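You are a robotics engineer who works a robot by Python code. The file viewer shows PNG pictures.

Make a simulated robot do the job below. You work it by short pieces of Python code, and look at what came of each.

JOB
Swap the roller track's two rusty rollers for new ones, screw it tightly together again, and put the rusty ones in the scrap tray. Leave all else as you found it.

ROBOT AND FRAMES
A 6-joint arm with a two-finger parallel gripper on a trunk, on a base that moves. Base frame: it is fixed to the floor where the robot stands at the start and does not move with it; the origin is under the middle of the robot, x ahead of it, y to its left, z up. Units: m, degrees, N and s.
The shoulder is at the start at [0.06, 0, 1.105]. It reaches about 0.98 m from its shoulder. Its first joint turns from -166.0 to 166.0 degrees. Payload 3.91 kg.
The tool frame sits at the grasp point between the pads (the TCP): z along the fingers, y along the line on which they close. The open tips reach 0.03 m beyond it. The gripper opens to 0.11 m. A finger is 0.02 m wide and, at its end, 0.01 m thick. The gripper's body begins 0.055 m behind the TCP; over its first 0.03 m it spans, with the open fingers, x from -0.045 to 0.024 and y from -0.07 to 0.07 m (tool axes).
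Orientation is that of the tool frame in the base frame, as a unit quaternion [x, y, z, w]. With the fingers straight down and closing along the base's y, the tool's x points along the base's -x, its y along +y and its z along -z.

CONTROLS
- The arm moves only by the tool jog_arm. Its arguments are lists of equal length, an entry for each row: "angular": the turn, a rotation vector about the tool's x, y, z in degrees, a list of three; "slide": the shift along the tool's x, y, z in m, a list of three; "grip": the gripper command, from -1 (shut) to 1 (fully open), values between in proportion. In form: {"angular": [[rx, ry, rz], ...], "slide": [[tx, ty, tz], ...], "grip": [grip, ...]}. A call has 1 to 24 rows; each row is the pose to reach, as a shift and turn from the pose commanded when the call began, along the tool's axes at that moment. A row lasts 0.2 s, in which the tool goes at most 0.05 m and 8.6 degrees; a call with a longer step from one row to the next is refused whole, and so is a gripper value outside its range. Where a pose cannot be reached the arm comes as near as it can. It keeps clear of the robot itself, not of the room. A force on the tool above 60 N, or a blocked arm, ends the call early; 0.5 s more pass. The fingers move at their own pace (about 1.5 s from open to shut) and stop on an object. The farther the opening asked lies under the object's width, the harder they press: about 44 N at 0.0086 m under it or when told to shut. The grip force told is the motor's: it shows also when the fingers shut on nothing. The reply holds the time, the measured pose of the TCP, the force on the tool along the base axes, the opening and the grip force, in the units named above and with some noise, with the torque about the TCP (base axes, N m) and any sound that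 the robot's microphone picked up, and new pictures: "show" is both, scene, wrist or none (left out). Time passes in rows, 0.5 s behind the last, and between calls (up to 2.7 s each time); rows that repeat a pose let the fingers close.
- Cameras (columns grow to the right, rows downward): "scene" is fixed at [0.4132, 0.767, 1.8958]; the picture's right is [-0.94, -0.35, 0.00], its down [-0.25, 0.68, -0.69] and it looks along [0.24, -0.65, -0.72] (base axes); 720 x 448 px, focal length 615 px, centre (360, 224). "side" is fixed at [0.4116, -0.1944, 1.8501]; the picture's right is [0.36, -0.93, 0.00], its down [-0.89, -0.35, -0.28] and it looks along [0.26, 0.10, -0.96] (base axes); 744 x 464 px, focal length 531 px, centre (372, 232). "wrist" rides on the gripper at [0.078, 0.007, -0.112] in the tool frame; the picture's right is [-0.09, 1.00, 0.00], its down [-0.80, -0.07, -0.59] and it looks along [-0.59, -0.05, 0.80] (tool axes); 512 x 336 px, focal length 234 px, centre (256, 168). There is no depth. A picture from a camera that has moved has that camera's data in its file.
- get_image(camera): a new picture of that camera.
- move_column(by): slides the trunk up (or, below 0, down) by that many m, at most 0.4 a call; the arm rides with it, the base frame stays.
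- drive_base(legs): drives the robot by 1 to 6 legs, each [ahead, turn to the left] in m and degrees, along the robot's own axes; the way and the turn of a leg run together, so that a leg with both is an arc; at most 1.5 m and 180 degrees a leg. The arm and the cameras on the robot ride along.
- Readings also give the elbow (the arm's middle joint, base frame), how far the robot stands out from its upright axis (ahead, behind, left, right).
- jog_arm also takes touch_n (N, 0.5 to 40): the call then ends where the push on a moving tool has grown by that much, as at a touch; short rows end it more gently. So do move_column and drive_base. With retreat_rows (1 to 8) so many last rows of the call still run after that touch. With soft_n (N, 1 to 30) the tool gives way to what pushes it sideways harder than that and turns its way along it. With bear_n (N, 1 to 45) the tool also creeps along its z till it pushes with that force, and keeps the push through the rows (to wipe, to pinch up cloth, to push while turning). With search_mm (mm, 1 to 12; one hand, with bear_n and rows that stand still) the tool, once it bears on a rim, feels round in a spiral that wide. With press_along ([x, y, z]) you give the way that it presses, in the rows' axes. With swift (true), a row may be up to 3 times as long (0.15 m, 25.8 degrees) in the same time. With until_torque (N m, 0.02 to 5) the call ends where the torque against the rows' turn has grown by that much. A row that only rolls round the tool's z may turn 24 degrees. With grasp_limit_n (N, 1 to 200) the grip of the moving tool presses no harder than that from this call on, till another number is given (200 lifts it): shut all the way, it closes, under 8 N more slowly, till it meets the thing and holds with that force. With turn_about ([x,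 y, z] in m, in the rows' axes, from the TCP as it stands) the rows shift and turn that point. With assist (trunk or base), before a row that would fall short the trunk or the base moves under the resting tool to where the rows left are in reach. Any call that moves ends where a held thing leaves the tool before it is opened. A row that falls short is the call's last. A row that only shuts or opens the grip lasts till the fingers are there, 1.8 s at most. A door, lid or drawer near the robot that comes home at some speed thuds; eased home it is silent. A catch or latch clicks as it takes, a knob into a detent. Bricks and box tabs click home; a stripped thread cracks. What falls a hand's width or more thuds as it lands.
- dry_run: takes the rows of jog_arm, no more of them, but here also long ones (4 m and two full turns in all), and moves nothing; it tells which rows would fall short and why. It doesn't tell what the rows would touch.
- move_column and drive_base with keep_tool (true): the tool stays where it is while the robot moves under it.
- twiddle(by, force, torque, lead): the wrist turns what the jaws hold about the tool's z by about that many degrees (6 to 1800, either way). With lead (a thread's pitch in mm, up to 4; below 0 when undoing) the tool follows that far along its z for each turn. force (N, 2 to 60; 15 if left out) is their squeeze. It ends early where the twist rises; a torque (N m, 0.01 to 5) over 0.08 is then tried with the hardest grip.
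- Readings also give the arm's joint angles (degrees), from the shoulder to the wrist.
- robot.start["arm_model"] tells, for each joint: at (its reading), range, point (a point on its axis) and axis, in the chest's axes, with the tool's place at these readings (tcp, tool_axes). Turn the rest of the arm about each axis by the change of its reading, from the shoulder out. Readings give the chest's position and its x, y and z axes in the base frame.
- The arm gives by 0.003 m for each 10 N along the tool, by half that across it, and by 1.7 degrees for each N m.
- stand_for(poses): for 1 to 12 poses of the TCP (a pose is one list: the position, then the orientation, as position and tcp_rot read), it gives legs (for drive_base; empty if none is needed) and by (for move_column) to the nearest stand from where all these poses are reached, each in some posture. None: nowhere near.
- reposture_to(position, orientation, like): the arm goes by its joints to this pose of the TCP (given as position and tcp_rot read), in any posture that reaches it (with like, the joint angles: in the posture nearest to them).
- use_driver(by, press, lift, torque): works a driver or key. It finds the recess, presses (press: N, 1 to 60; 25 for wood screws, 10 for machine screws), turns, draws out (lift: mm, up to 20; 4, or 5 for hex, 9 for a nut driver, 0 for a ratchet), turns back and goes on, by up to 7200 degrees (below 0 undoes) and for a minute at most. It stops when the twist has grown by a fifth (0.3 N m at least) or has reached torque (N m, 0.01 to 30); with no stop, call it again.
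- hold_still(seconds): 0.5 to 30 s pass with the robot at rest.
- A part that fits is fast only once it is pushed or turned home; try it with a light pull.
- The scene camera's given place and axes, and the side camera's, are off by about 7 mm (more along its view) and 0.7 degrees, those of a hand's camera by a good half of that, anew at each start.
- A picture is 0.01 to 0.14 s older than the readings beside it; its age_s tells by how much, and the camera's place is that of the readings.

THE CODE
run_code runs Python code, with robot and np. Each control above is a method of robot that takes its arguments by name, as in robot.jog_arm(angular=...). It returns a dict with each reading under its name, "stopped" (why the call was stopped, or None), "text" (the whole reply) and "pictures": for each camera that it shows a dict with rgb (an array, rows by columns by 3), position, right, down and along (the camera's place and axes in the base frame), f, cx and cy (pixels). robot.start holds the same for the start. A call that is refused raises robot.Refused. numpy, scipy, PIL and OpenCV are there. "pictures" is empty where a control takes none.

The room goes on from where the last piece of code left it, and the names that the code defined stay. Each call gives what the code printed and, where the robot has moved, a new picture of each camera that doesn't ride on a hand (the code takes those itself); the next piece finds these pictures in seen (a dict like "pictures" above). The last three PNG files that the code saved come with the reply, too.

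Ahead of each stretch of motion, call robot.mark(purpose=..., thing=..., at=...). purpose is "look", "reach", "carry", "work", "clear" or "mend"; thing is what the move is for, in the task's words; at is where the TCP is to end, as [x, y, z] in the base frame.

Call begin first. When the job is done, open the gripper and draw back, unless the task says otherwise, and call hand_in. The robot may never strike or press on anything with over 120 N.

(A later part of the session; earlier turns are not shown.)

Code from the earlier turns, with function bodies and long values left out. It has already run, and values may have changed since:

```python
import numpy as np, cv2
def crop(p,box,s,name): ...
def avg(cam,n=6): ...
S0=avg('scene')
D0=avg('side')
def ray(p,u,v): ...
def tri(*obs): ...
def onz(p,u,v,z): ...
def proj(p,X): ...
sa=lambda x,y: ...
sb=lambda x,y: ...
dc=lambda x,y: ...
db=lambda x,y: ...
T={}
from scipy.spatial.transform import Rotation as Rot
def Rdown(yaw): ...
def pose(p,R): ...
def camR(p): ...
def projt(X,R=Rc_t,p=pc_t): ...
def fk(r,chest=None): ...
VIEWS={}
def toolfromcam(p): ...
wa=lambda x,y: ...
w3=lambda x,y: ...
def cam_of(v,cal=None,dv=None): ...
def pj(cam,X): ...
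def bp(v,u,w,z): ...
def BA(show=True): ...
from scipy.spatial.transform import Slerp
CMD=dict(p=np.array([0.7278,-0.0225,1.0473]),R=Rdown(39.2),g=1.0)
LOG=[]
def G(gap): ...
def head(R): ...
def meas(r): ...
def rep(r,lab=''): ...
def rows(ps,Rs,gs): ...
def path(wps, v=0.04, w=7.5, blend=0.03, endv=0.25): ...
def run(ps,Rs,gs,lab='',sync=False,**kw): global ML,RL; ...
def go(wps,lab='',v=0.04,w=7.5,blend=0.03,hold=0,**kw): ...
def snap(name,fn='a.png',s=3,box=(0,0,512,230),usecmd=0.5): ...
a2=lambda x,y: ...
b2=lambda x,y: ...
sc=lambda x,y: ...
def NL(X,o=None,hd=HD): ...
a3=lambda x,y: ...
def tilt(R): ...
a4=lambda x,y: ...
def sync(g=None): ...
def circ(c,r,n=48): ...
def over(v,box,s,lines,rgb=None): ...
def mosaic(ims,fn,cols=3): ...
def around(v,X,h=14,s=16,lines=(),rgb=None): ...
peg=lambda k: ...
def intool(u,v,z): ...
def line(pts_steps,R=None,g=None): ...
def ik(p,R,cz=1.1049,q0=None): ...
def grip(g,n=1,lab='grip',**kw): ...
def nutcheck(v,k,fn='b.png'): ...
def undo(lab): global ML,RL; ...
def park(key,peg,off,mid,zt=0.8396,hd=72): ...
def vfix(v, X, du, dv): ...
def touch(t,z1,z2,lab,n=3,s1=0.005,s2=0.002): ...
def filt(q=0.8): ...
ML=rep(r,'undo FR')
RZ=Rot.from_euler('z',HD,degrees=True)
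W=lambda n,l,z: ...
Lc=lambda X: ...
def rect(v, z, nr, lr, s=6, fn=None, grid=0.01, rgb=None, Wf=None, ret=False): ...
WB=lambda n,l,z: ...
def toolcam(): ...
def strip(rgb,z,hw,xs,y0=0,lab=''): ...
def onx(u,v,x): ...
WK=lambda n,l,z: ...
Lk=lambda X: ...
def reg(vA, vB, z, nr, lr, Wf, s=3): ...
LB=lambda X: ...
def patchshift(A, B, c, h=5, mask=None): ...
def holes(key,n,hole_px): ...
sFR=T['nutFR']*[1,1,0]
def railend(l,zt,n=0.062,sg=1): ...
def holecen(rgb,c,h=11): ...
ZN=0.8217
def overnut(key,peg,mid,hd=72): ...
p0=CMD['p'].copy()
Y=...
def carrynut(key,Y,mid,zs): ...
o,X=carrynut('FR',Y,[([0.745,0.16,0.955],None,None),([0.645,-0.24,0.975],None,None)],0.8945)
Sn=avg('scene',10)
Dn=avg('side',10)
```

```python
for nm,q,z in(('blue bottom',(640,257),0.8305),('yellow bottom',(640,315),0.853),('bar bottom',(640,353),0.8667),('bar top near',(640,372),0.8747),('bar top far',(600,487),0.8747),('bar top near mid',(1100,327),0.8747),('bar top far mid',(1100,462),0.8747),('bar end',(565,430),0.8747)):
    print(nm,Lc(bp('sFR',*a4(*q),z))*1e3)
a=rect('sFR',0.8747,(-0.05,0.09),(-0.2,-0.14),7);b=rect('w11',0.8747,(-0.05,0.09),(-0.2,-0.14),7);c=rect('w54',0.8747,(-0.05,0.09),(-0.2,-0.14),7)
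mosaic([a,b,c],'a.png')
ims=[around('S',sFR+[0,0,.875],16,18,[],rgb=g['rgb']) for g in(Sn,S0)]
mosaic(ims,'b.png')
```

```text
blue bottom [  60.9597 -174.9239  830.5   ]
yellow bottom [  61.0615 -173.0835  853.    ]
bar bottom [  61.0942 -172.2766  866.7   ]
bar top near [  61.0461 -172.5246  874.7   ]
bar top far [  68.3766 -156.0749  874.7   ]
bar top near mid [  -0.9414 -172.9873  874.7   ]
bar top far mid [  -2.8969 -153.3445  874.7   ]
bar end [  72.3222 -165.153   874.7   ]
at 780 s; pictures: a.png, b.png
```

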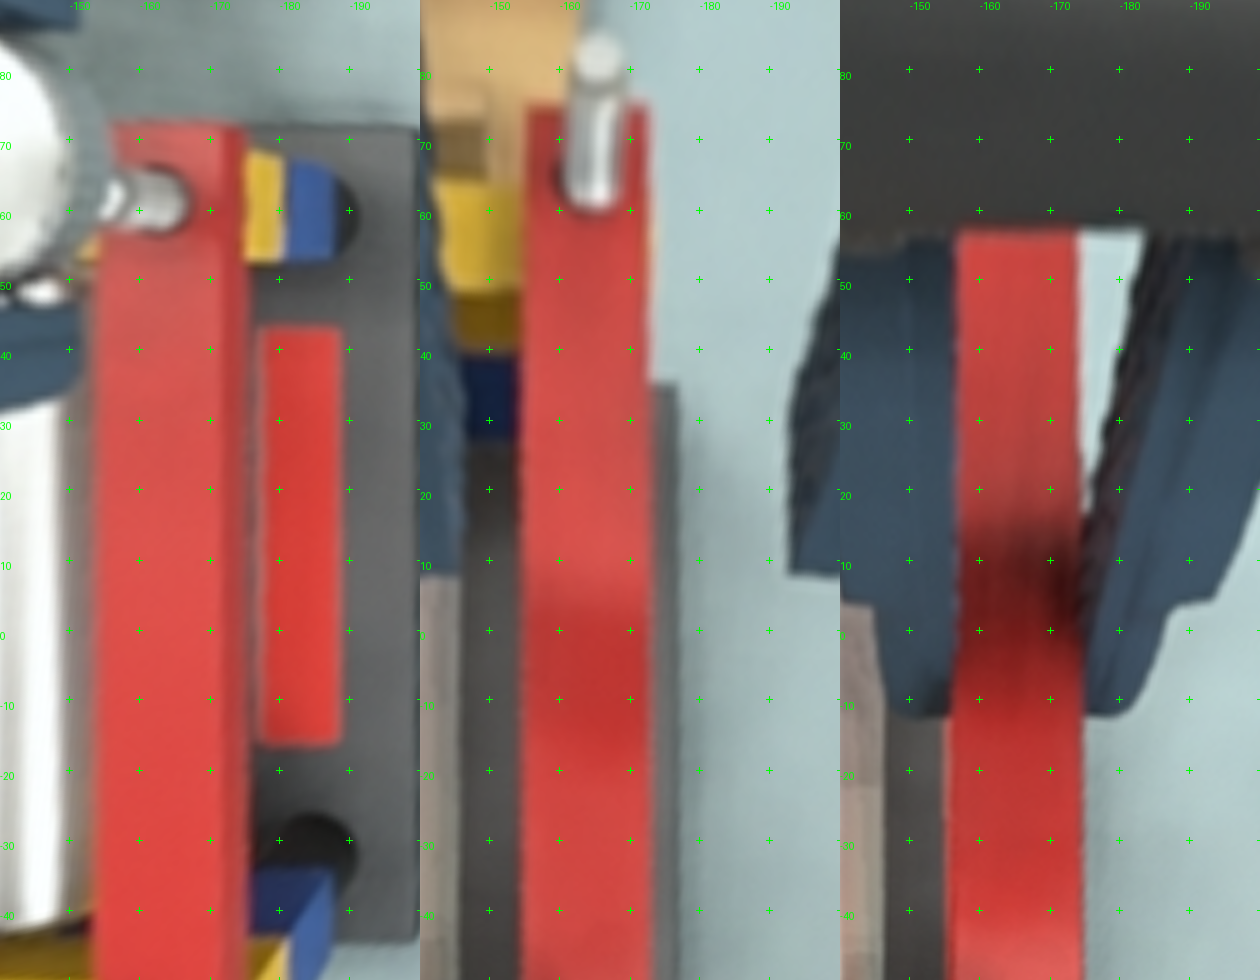

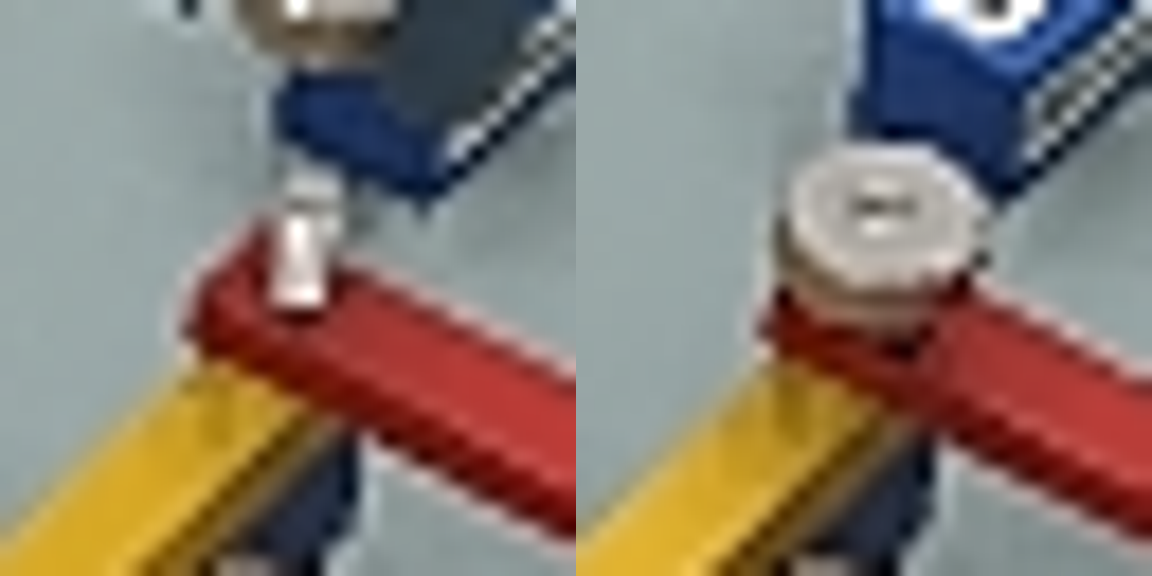

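```python
tt=CMD['p']+RZ.apply([-0.0015,0.0029,0])
r=run(*line([([tt[0],tt[1],0.936],0.005),([tt[0],tt[1],0.908],0.002)]),'nut on FR',touch_n=5); CMD['p'][:2]=tt[:2]
print(Lc(ML['p']),tilt(ML['R']))
snap('tFR',box=(150,40,360,200),s=6,usecmd=0)
```

```text
nut on FR t 783.2 stop stopped in row 16: the force on the tool changed by as much as was asked; the commanded pose now lies on the row's line, as far along as the tool got | p [ 0.6284 -0.2879  0.9168] hd 71.93 | dev mm rd [0.3 0.7 8.9] cam [ 0.5 -0.7  8.7] fk [0.7 0.6 8.8] rot [-0.06  0.09 -0.07]
   F [-3.3, -0.5, 1.0] M [-0.07, 0.04, 0.01] gap 0.0267 gf 20.5 q [90.9, 36.7, 0.0, 108.3, -0.2, 35.0, -123.4] chest z 1.1045
   >> joints allow a turn about the tool's z of: [290.0, -50.0]
   >> stopped in row 16: the force on the tool changed by as much as was asked; the commanded pose now lies on the row's line, as far along as the tool got
   (synced)
[ 0.0616 -0.163   0.9168] [-0.09 -0.06]
at 783 s; pictures: scene, side, a.png
```

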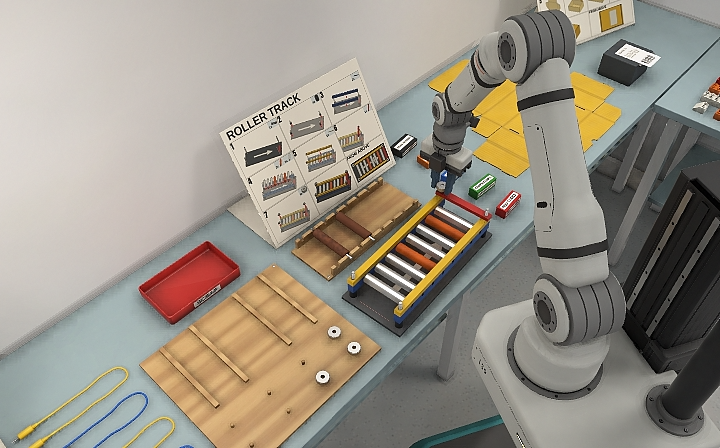

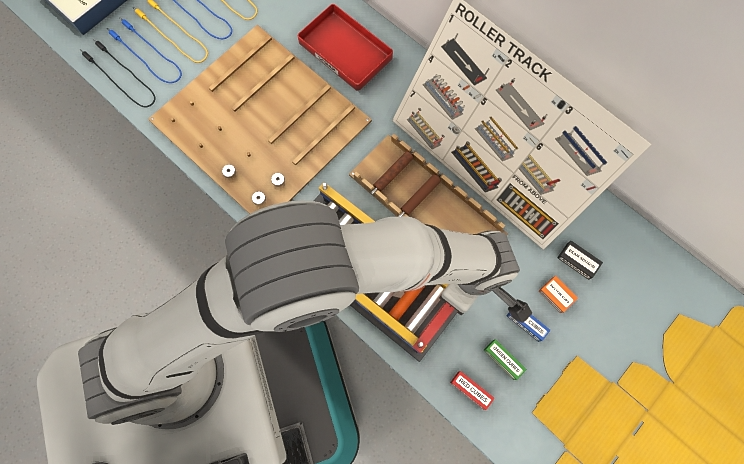

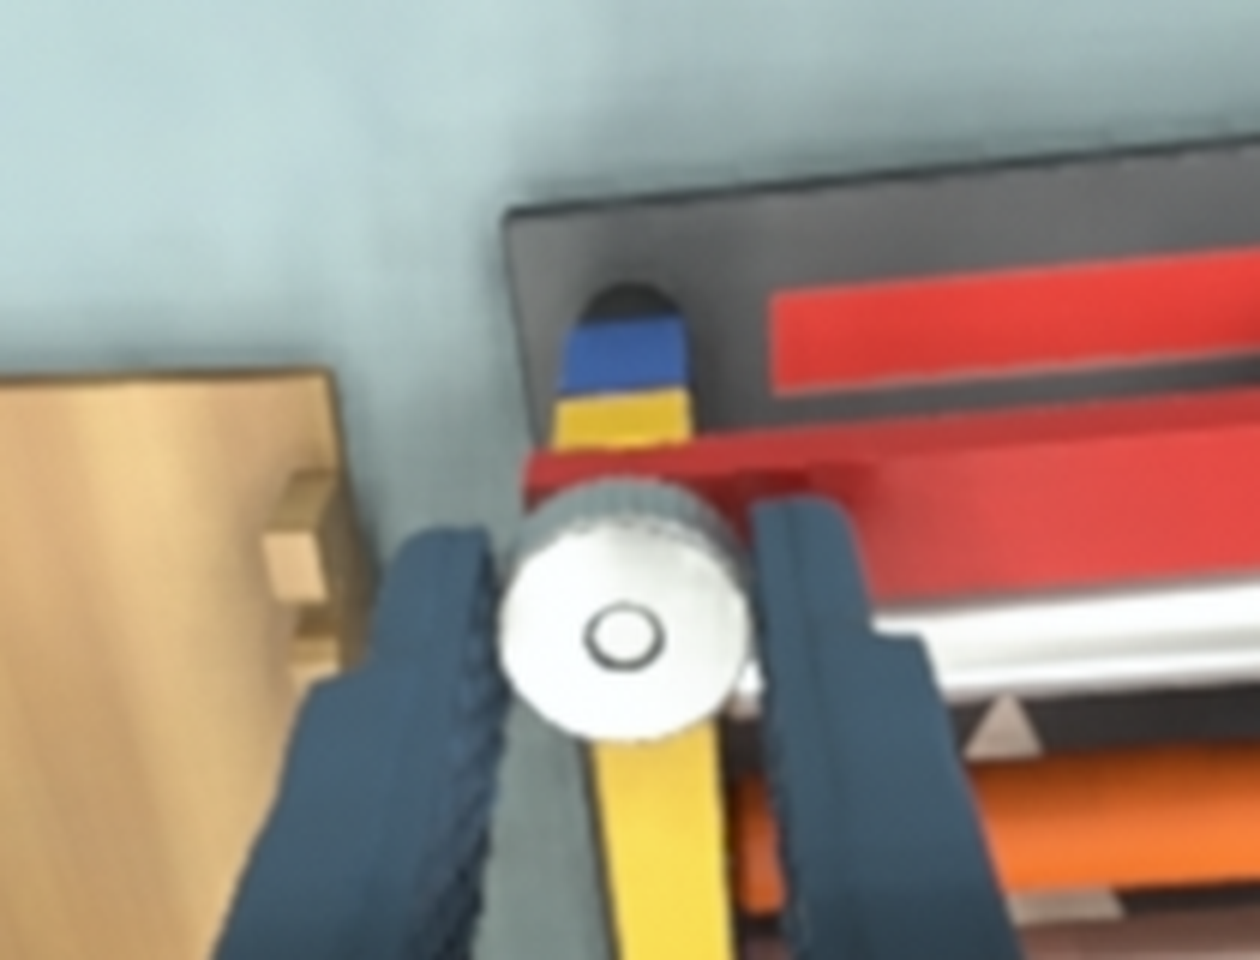

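```python
robot.mark(purpose='work',thing='far right thumb nut',at=[0.6275,-0.290,0.9095])
tt=CMD['p']+RZ.apply([-0.0002,-0.0016,-0.0003])
r=run([CMD['p'],tt,tt],[CMD['R']]*3,[G(0.034)]*3,'centre'); print(Lc(ML['p']))
def nutlook(fn='a.png'):
    p=avg('wrist',3); crop(p,(215,105,295,185),12,fn); return p
nutlook('b.png')
r=robot.twiddle(by=1800,force=15,torque=0.8,lead=1.25); ML=rep(r,'screw FR'); RL=r; print('tilt',tilt(ML['R']),Lc(ML['p']))
nutlook();
```

```text
centre t 784.2 stop None | p [ 0.6287 -0.2892  0.9163] hd 71.88 | dev mm rd [ 1.3  0.6 -0.8] cam [ 1.8 -0.1  0.3] fk [1.5 0.8 0.2] rot [-0.02  0.01 -0.12]
   F [-0.9, 0.3, 0.1] M [0.03, 0.05, 0.04] gap 0.0339 gf 0.1 q [91.0, 36.8, 0.0, 108.1, -0.1, 35.1, -123.5] chest z 1.1045
   >> joints allow a turn about the tool's z of: [290.0, -50.0]
[ 0.0623 -0.1641  0.9163]
screw FR t 846.9 stop None | p [ 0.6283 -0.2908  0.9119] hd 160.91 | dev mm rd [ 0.6 -2.3 -5. ] cam [ 1.6 -1.4 -4.1] fk [ 1.2  0.5 -4.3] rot [ 0.35 -0.34 88.91]
   F [0.12, 0.03, 0.08] M [-0.01, 0.01, -0.02] gap 0.0419 gf 0.0 q [91.2, 37.4, 0.0, 107.9, 0.6, 35.0, 146.7] chest z 1.1045
   >> fingers rolled: 1170.0
   >> strokes: 7
tilt [-0.01  0.44] [ 0.0624 -0.1658  0.9119]
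at 847 s; pictures: scene, side, b.png, a.png
```

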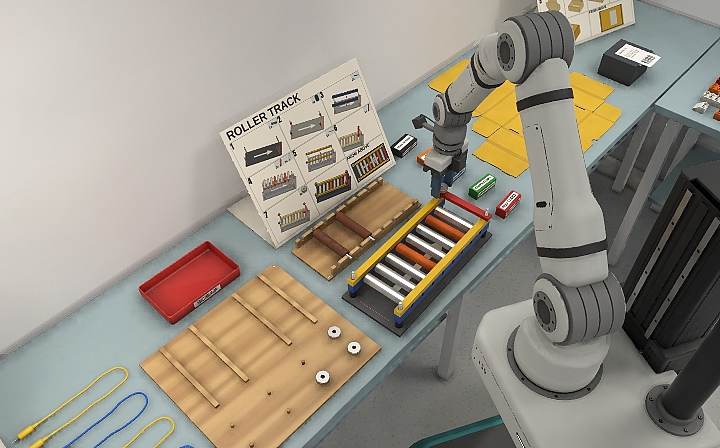

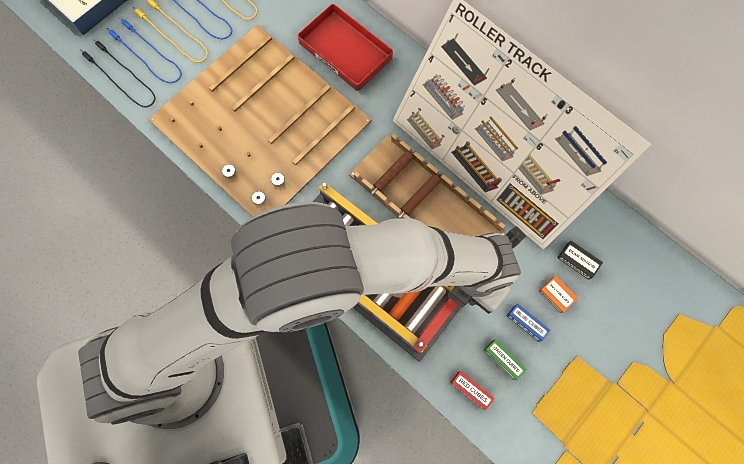

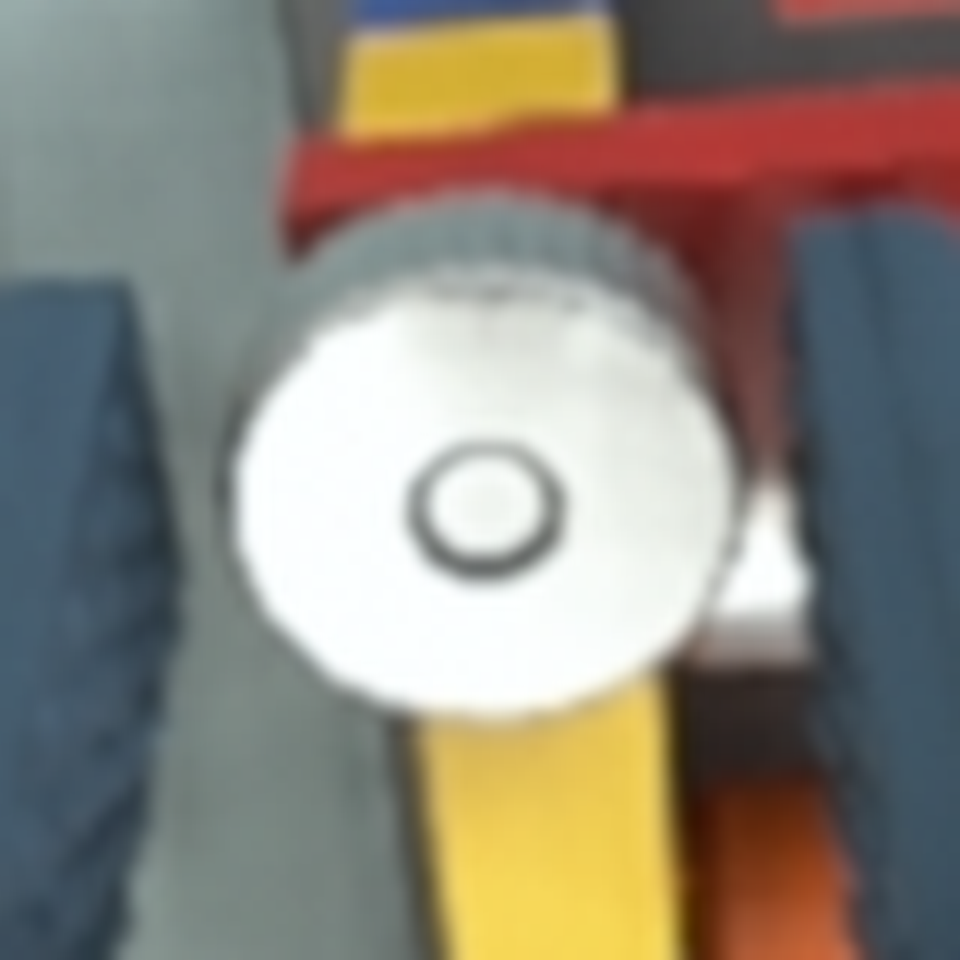

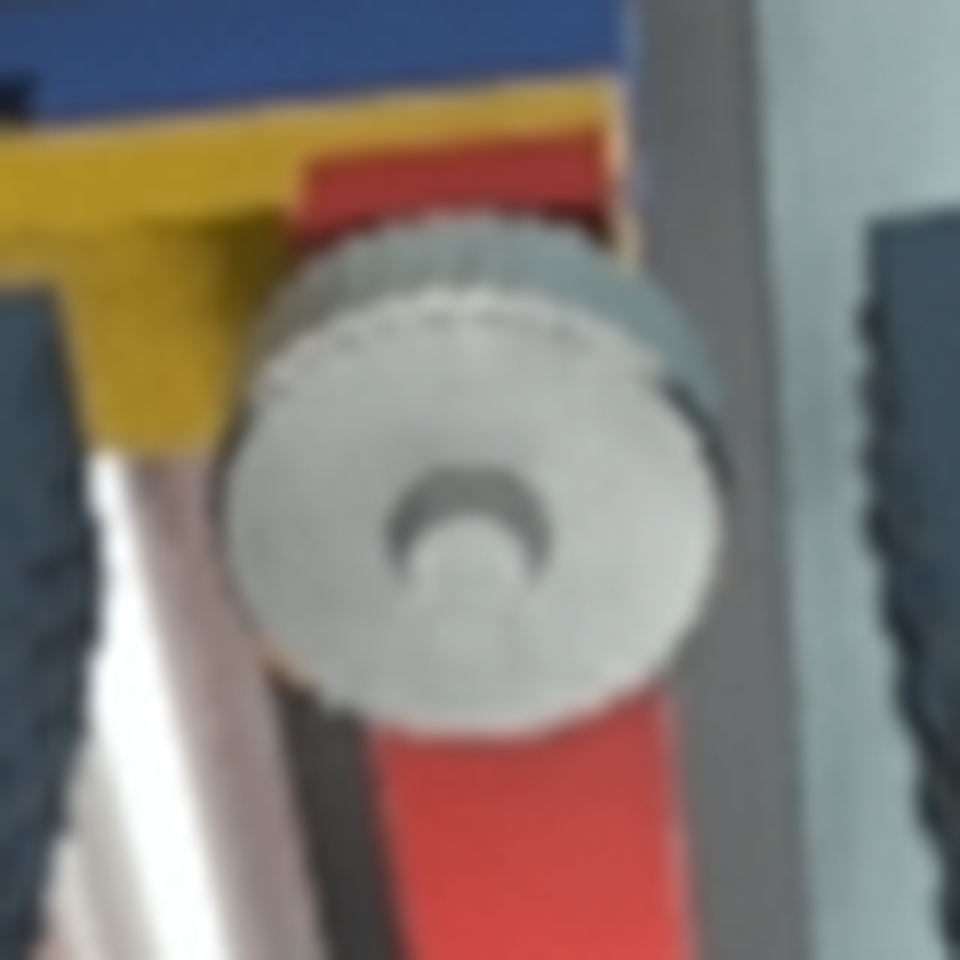

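```python
r=robot.twiddle(by=1080,force=15,torque=0.8,lead=1.25); ML=rep(r,'screw FR'); RL=r; print('tilt',tilt(ML['R']),Lc(ML['p']))
nutlook();
```

```text
screw FR t 924.0 stop it turns too hard, or the strokes slip, at about 0.58 N m | p [ 0.6281 -0.2902  0.9096] hd -88.58 | dev mm rd [ 0.8 -0.5 -7.7] cam [ 1.2 -1.2 -5.8] fk [ 0.7  0.  -6.7] rot [   0.14    1.69 -160.57]
   F [0.21, -0.07, 0.1] M [0.05, 0.04, 0.01] gap 0.095 gf 0.1 q [91.4, 37.9, 0.0, 107.4, 1.1, 35.7, 35.6] chest z 1.1045
   >> fingers rolled: 577.0
   >> strokes: 7
   >> stopped: it turns too hard, or the strokes slip, at about 0.58 N m
tilt [-0.11  1.19] [ 0.062  -0.1652  0.9096]
at 924 s; pictures: scene, side, a.png
```

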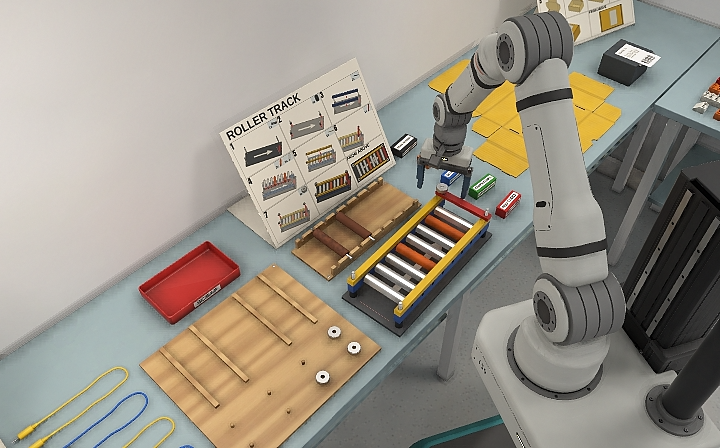

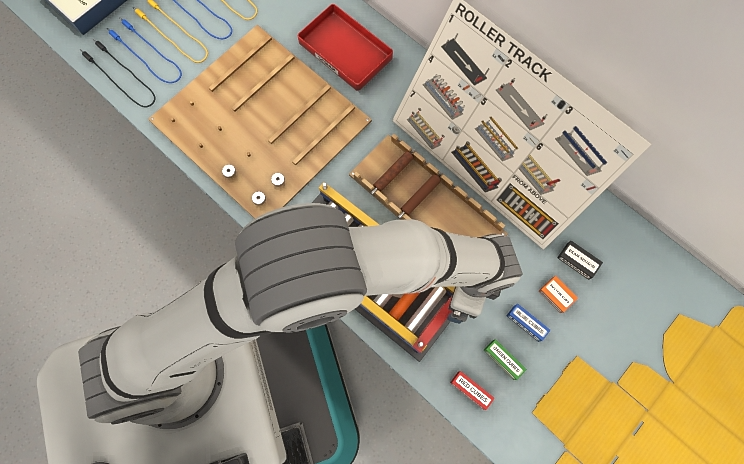

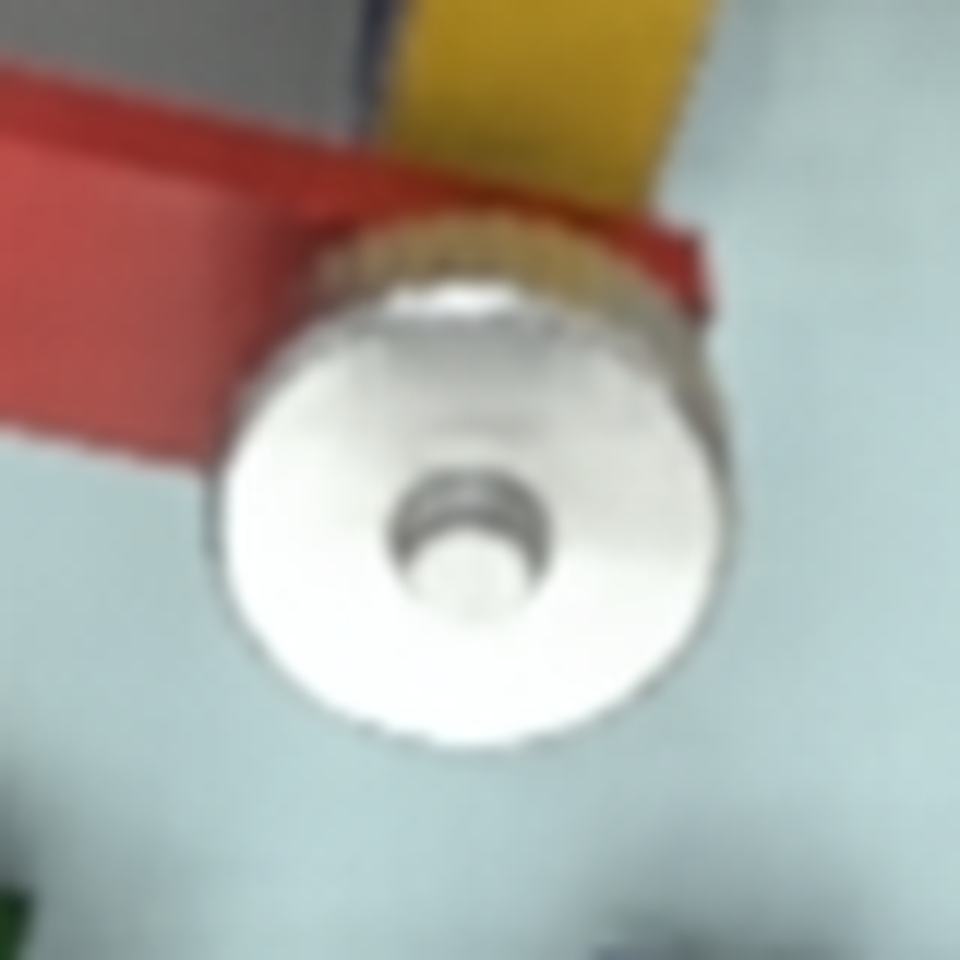

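```python
def after_twiddle():
    sync(G(RL['finger_gap'])); CMD['var']=0.6**2
after_twiddle(); p0=CMD['p'].copy(); h0=head(CMD['R'])
def overnut(key,peg,mid,hd=72,first=None):
    t=np.array([*T[peg][:2],0.840]);p0=CMD['p'].copy()
    robot.mark(purpose='reach',thing='thumb nut on its peg',at=t.tolist())
    go([(p0+[0,0,0.035],first,None)]+mid+[(t+[0,0,0.022],Rdown(hd),G(0.040))],'over nut '+key,v=0.04,blend=0.018); filt()
    CMD['R']=Slerp([0,1],Rot.concatenate([CMD['R'],ML['R']]))(0.5)
    v='n'+key;snap(v,fn=None,usecmd=1);X=np.array([*T[peg][:2],ZN])
    c,ax=holecen(VIEWS[v]['rgb'],pj(cam_of(v),X));Y=bp(v,*c,ZN);print('nut at',Y,'off peg mm',((Y-X)*1e3).round(2),ax)
    around(v,Y,h=30,s=12,lines=[circ(Y,.014),circ(Y,.0042)]).save('a.png');return Y
Y=overnut('NR','p3',[(p0+[0.01,0.06,0.06],Rdown(h0+28),G(0.06)),([0.685,0.12,0.955],Rdown(45),G(0.04)),([0.707,0.228,0.90],Rdown(70),None)],first=Rdown(h0+3))
Sn=avg('scene',8);Dn=avg('side',8)
def nutcmp(keys):
    for k in keys:
        for v,a,b in(('S',Sn,S0),('D',Dn,D0)): print(k,v,patchshift(a['rgb'],b['rgb'],pj(cam_of(v),T['nut'+k]).round().astype(int),6))
nutcmp(['FR'])
```

```text
over nut NR t 929.9 stop None | p [0.707  0.238  0.8619] hd 71.99 | dev mm rd [-2.1 -0.8 -0.3] cam [-1.3  0.7 -0.1] fk [-1.7 -0.1  0.2] rot [-0.14 -0.14 -0.01]
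   F [0.6, -0.5, -0.3] M [0.03, -0.01, 0.0] gap 0.0398 gf 0.0 q [21.8, 35.8, 0.0, 126.2, -0.7, 18.0, -53.9] chest z 1.1045
   >> joints allow a turn about the tool's z of: [220.0, -120.0]
nut at [0.7077 0.2377 0.8217] off peg mm [-1.11 -0.53  0.  ] [ 9.7312 11.0087]
FR S (array([-2.4663,  1.155 ], dtype=float32), 0.24982960522174835)
FR D (array([-0.05  ,  0.0676], dtype=float32), 0.9825965762138367)
at 930 s; pictures: scene, side, a.png
```

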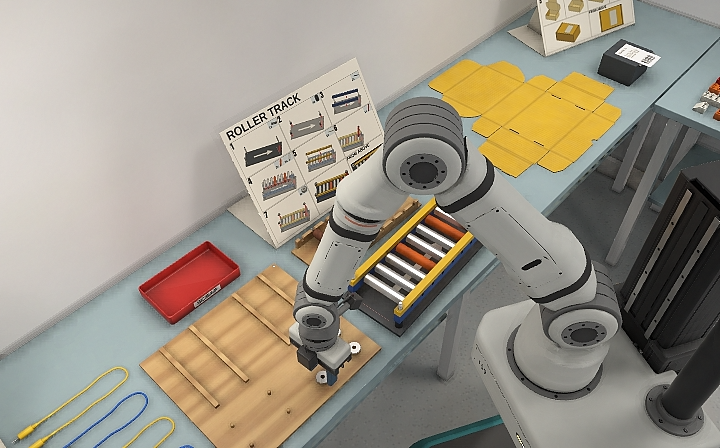

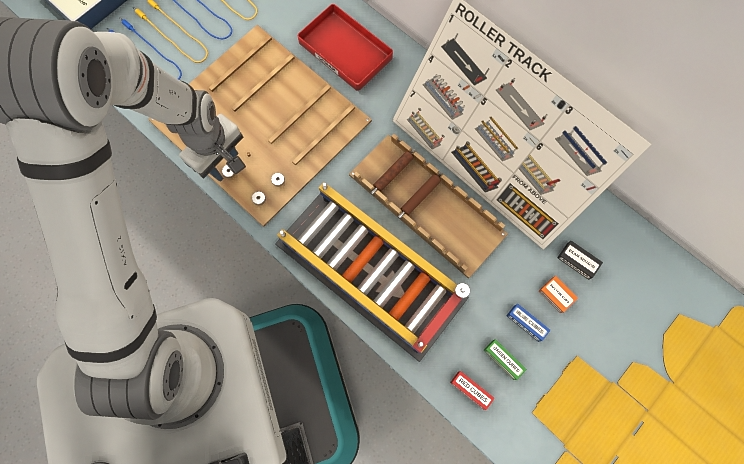

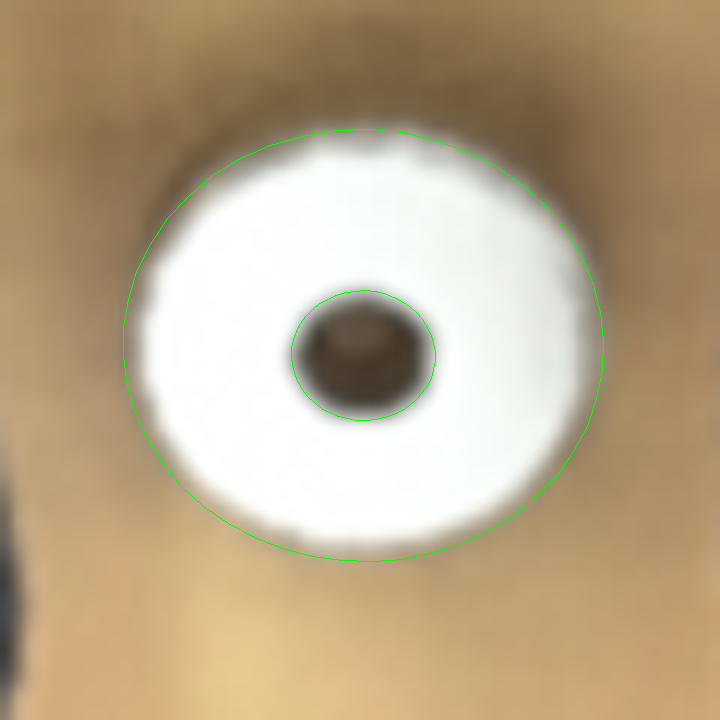

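```python
Y=Y+RZ.apply([0,-0.0004,0])
o,X=carrynut('NR',Y,[([0.68,0.17,0.955],Rdown(72),None),([0.53,-0.205,0.975],None,None)],0.8955)
print(Lc(CMD['p']))
rect('sNR',0.877,(-0.085,-0.04),(-0.185,-0.14),14,'c.png',grid=0.005);
```

```text
at nut t 931.2 stop None | p [0.7084 0.2384 0.8408] hd 72.00 | dev mm rd [0.7 0.9 1.1] cam [1.1 1.5 0.7] fk [0.7 1.2 0.5] rot [-0.04 -0.12  0.  ]
   F [-0.6, 0.0, 1.0] M [0.01, -0.02, -0.01] gap 0.0398 gf 0.1 q [21.8, 39.0, 0.0, 125.6, -0.8, 15.3, -53.8] chest z 1.1045
   >> joints allow a turn about the tool's z of: [230.0, -120.0]
grip nut t 932.5 stop None | p [0.7086 0.2387 0.8403] hd 71.96 | dev mm rd [0.4 0.5 0.1] cam [ 0.8  1.1 -0.3] fk [ 0.3  0.5 -0.5] rot [-0.09 -0.03 -0.04]
   F [0.01, -0.05, 0.36] M [-0.01, 0.01, 0.01] gap 0.0266 gf 16.6 q [21.8, 39.1, 0.0, 125.5, -0.8, 15.4, -53.7] chest z 1.1045
   >> joints allow a turn about the tool's z of: [230.0, -120.0]
over stud NR t 936.5 stop None | p [ 0.5104 -0.2523  0.9549] hd 71.94 | dev mm rd [ 0.4 -0.6 -1.3] cam [ 0.9 -0.4 -0.6] fk [ 0.4  0.7 -0.5] rot [ 0.11  0.26 -0.06]
   F [0.3, 0.6, -1.0] M [-0.02, 0.01, 0.01] gap 0.0266 gf 16.6 q [100.6, 23.4, 0.0, 125.4, -0.3, 31.4, -133.0] chest z 1.1045
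   >> joints allow a turn about the tool's z of: [300.0, -40.0]
nut in tool [ 0.0001 -0.0002  0.0186] [254.2371 147.9116] [10.7112 12.6952]
[-0.0617 -0.1653  0.9551]
at 937 s; pictures: scene, side, a.png, b.png, c.png
```

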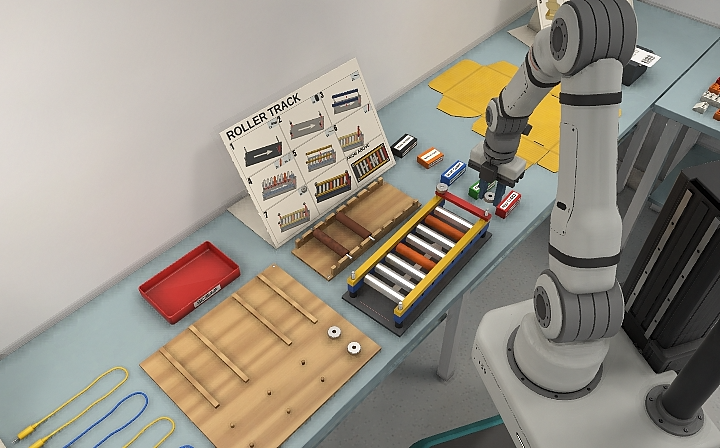

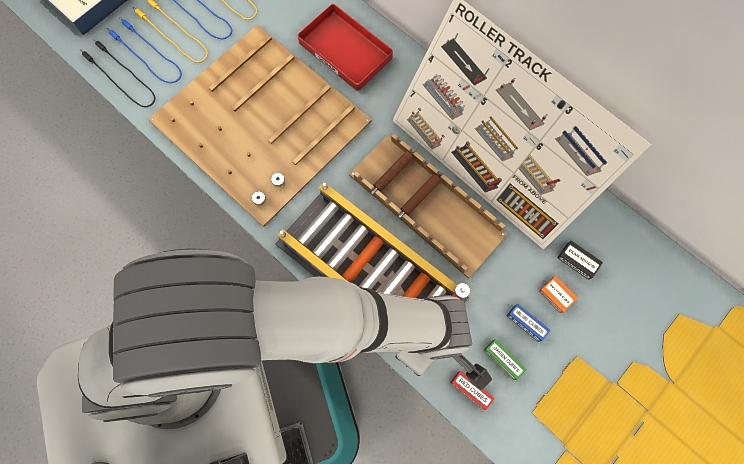

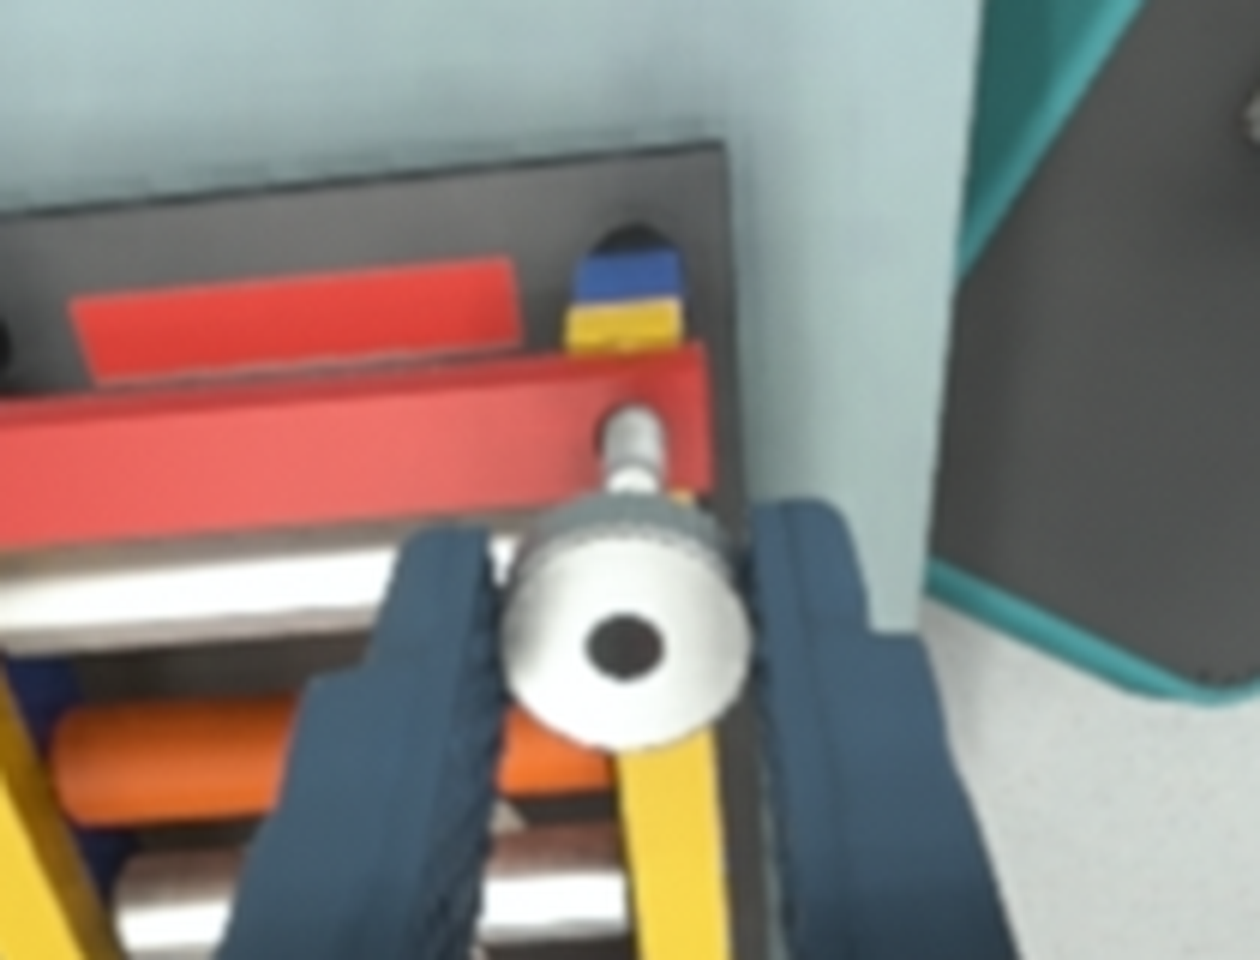

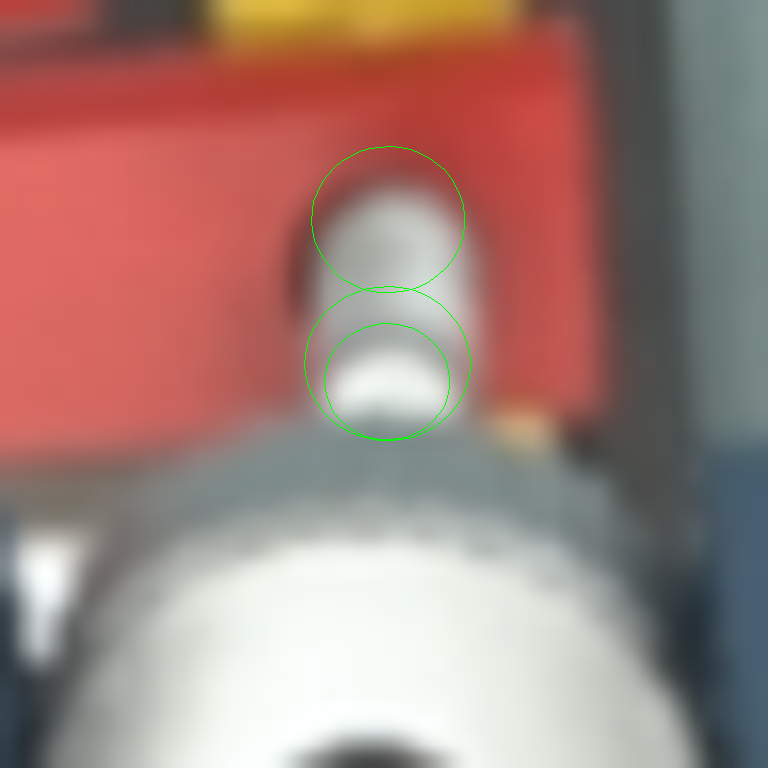

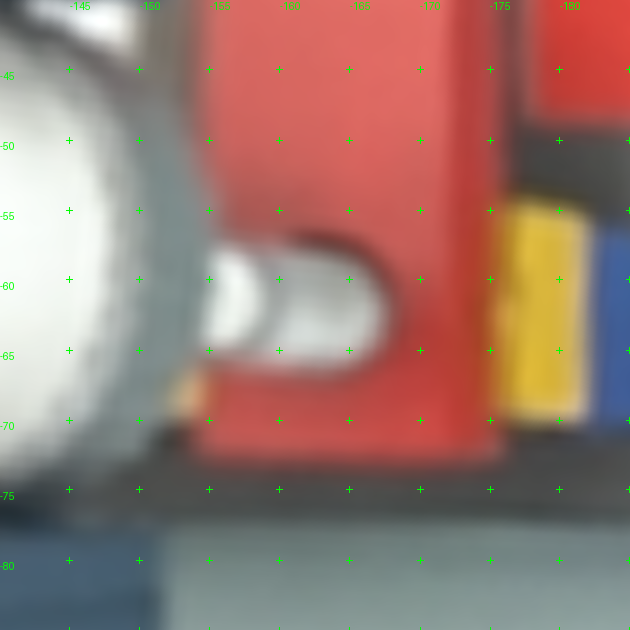

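```python
print(Lc(CMD['p']) , Lc(T['nutNR']))
tt=CMD['p']+RZ.apply([-0.0004,0.0003,0])
run(*line([([tt[0],tt[1],0.936],0.005),([tt[0],tt[1],0.908],0.002)]),'nut on NR',touch_n=5); CMD['p'][:2]=tt[:2]
print(Lc(ML['p']))
p=nutlook(); print(holecen(p['rgb'],[254.3,149]))
```

```text
[-0.0617 -0.1653  0.9551] [-0.0621 -0.1654  0.8907]
nut on NR t 940.3 stop stopped in row 17: the force on the tool changed by as much as was asked; the commanded pose now lies on the row's line, as far along as the tool got | p [ 0.5101 -0.2509  0.9162] hd 71.98 | dev mm rd [-0.4  0.7  8. ] cam [0.8 1.9 7.6] fk [0.1 0.8 8.6] rot [ 0.25  0.21 -0.02]
   F [-0.5, 3.1, 1.4] M [0.04, -0.04, 0.02] gap 0.0266 gf 16.6 q [100.6, 28.4, 0.0, 126.0, -0.3, 25.9, -133.1] chest z 1.1045
   >> joints allow a turn about the tool's z of: [300.0, -40.0]
   >> stopped in row 17: the force on the tool changed by as much as was asked; the commanded pose now lies on the row's line, as far along as the tool got
   (synced)
[-0.0624 -0.1641  0.9162]
(array([254.3735, 148.0583]), array([11.266 , 13.5279]))
at 940 s; pictures: scene, side, a.png
```

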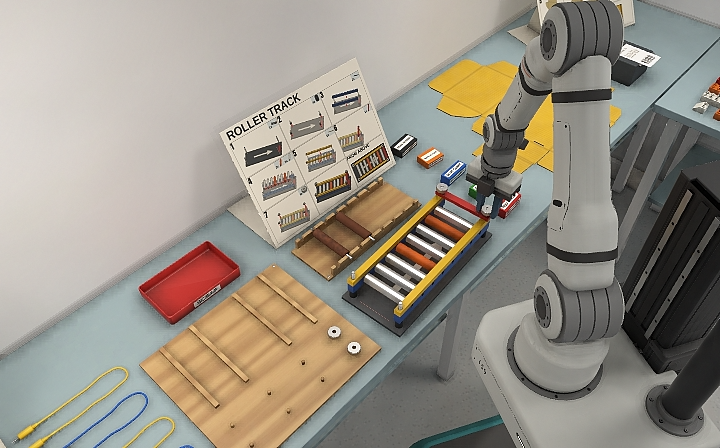

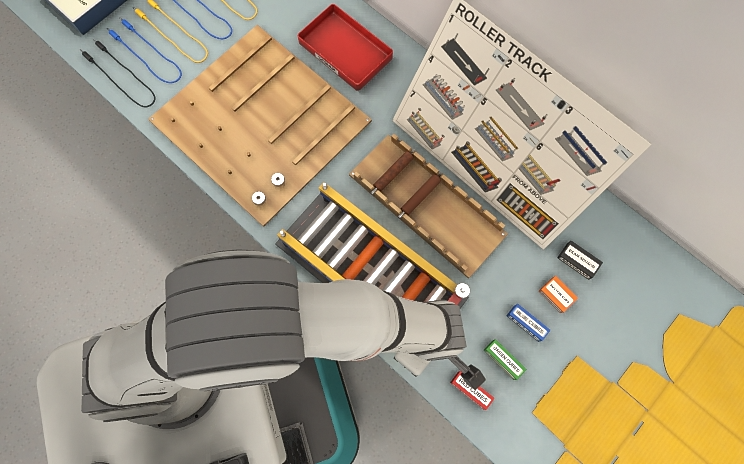

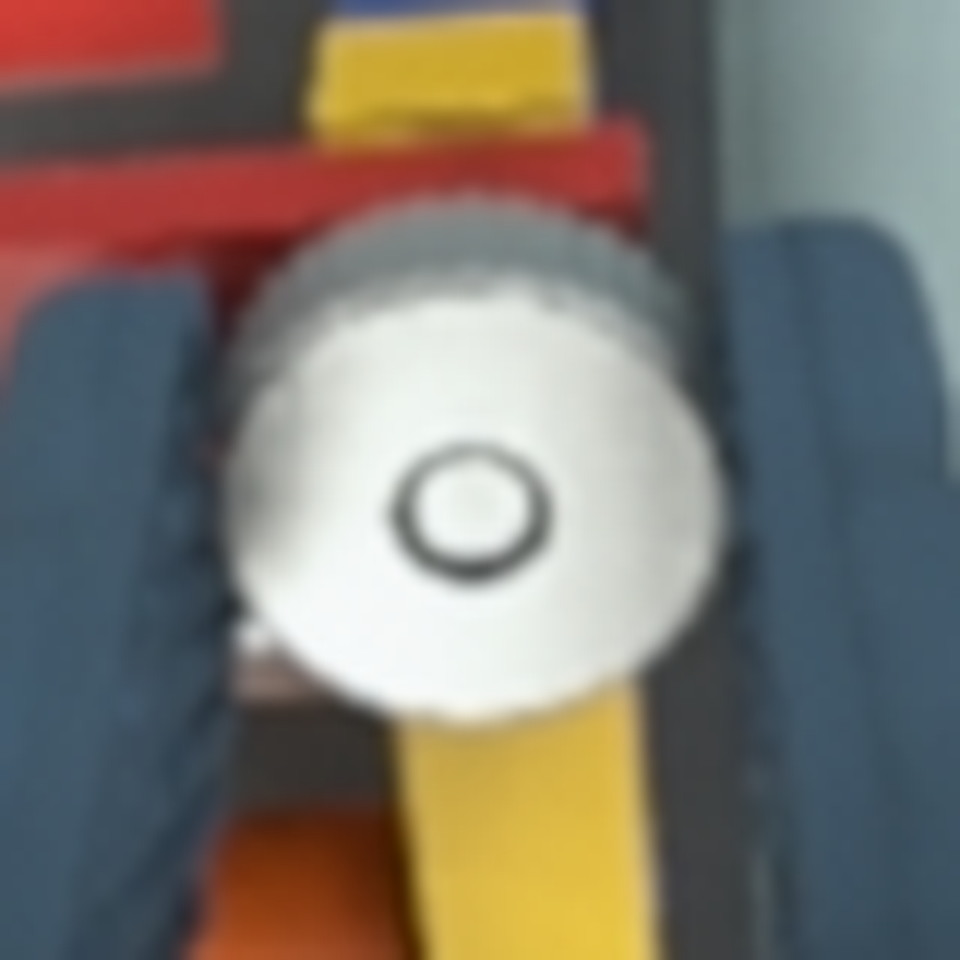

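```python
robot.mark(purpose='work',thing='thumb nut',at=[0.5101,-0.2522,0.911])
r=robot.twiddle(by=1800,force=15,torque=0.6,lead=1.25); ML=rep(r,'tw NR'); RL=r; p=nutlook()
```

```text
tw NR t 1001.7 stop None | p [ 0.5103 -0.252   0.9121] hd 150.92 | dev mm rd [ 0.1 -0.1 -4.2] cam [ 1.   0.  -4.3] fk [ 0.1 -0.3 -3.9] rot [-0.02 -0.78 78.92]
   F [0.16, 0.24, -0.12] M [-0.01, -0.01, 0.0] gap 0.0417 gf 0.0 q [101.1, 29.0, 0.0, 126.0, 1.7, 25.1, 145.7] chest z 1.1045
   >> fingers rolled: 1180.0
   >> strokes: 7
at 1002 s; pictures: scene, side, a.png
```

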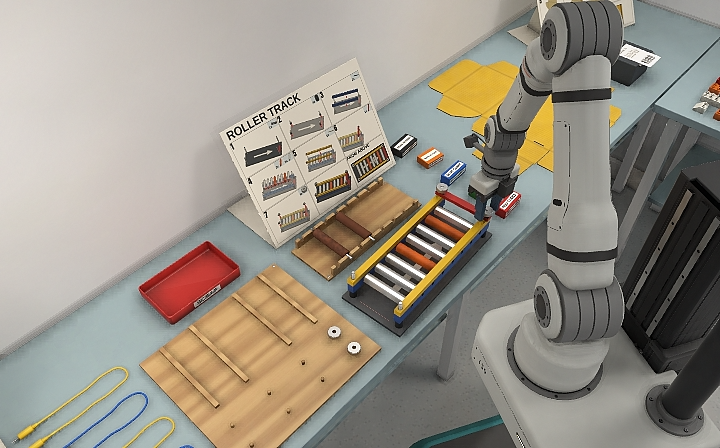

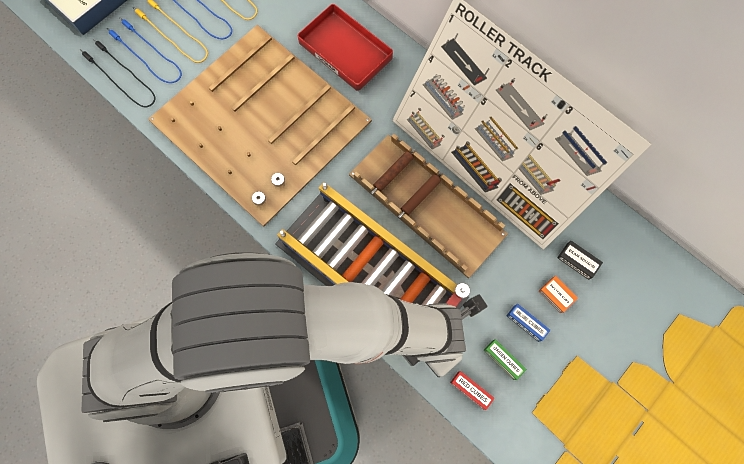

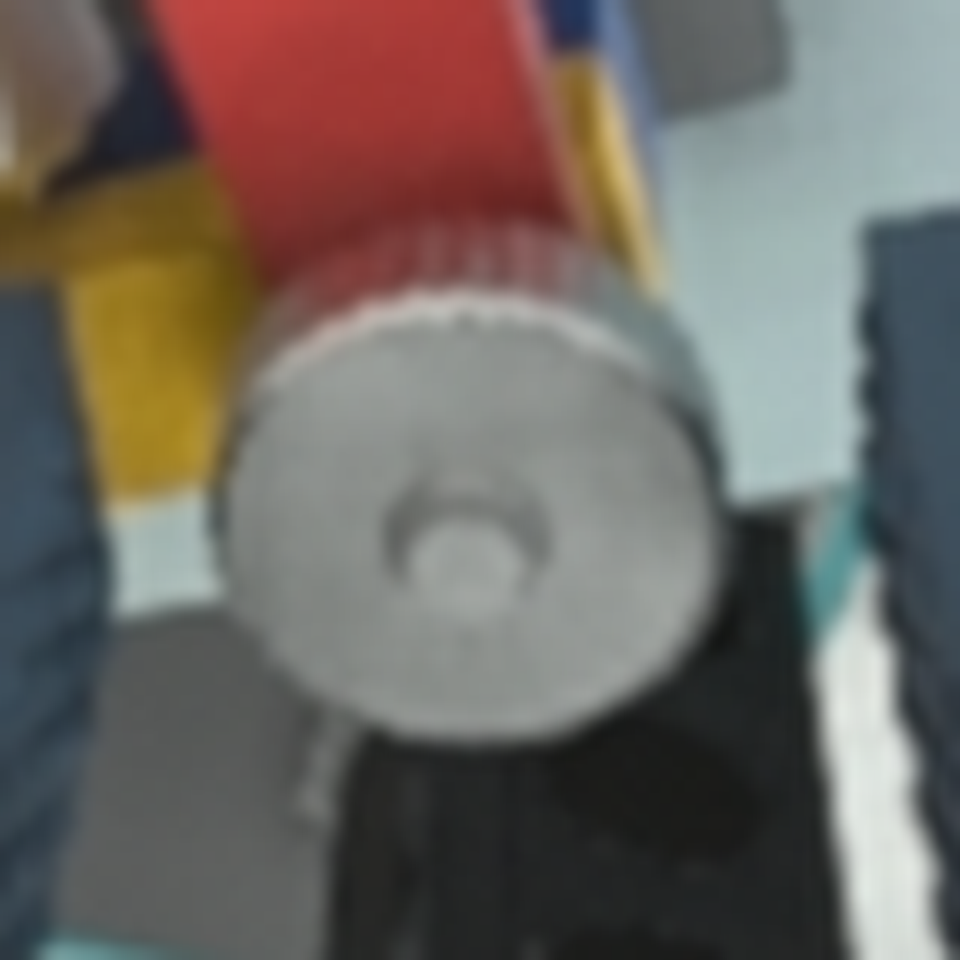

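```python
r=robot.twiddle(by=1100,force=15,torque=0.8,lead=1.25); ML=rep(r,'tw NR2'); RL=r; p=nutlook()
for lab,c,m,rr in LOG:
    if lab.startswith('tw') or 'twid' in lab: print(lab, rr['time'], m['p'], [l for l in rr['text'].split('\n') if 'rolled' in l or 'strokes' in l or 'hard' in l or 'tight' in l])
```

```text
tw NR2 t 1065.5 stop it turns too hard, or the strokes slip, at about 0.43 N m | p [ 0.5095 -0.251   0.9091] hd 167.38 | dev mm rd [-0.8  1.  -6.6] cam [-0.1  0.4 -7.7] fk [-0.5  1.2 -7.3] rot [-0.75 -0.59 95.38]
   F [0.06, 0.14, 0.18] M [0.0, 0.0, -0.05] gap 0.0417 gf 0.1 q [101.1, 29.2, 0.0, 126.6, 1.9, 23.8, 129.0] chest z 1.1045
   >> fingers rolled: 680.0
   >> strokes: 7
   >> stopped: it turns too hard, or the strokes slip, at about 0.43 N m
tw NR 1001.7 [ 0.5103 -0.252   0.9121] ['fingers rolled: 1180.0', 'strokes: 7']
tw NR2 1065.5 [ 0.5095 -0.251   0.9091] ['fingers rolled: 680.0', 'strokes: 7', 'stopped: it turns too hard, or the strokes slip, at about 0.43 N m']
at 1066 s; pictures: scene, side, a.png
```

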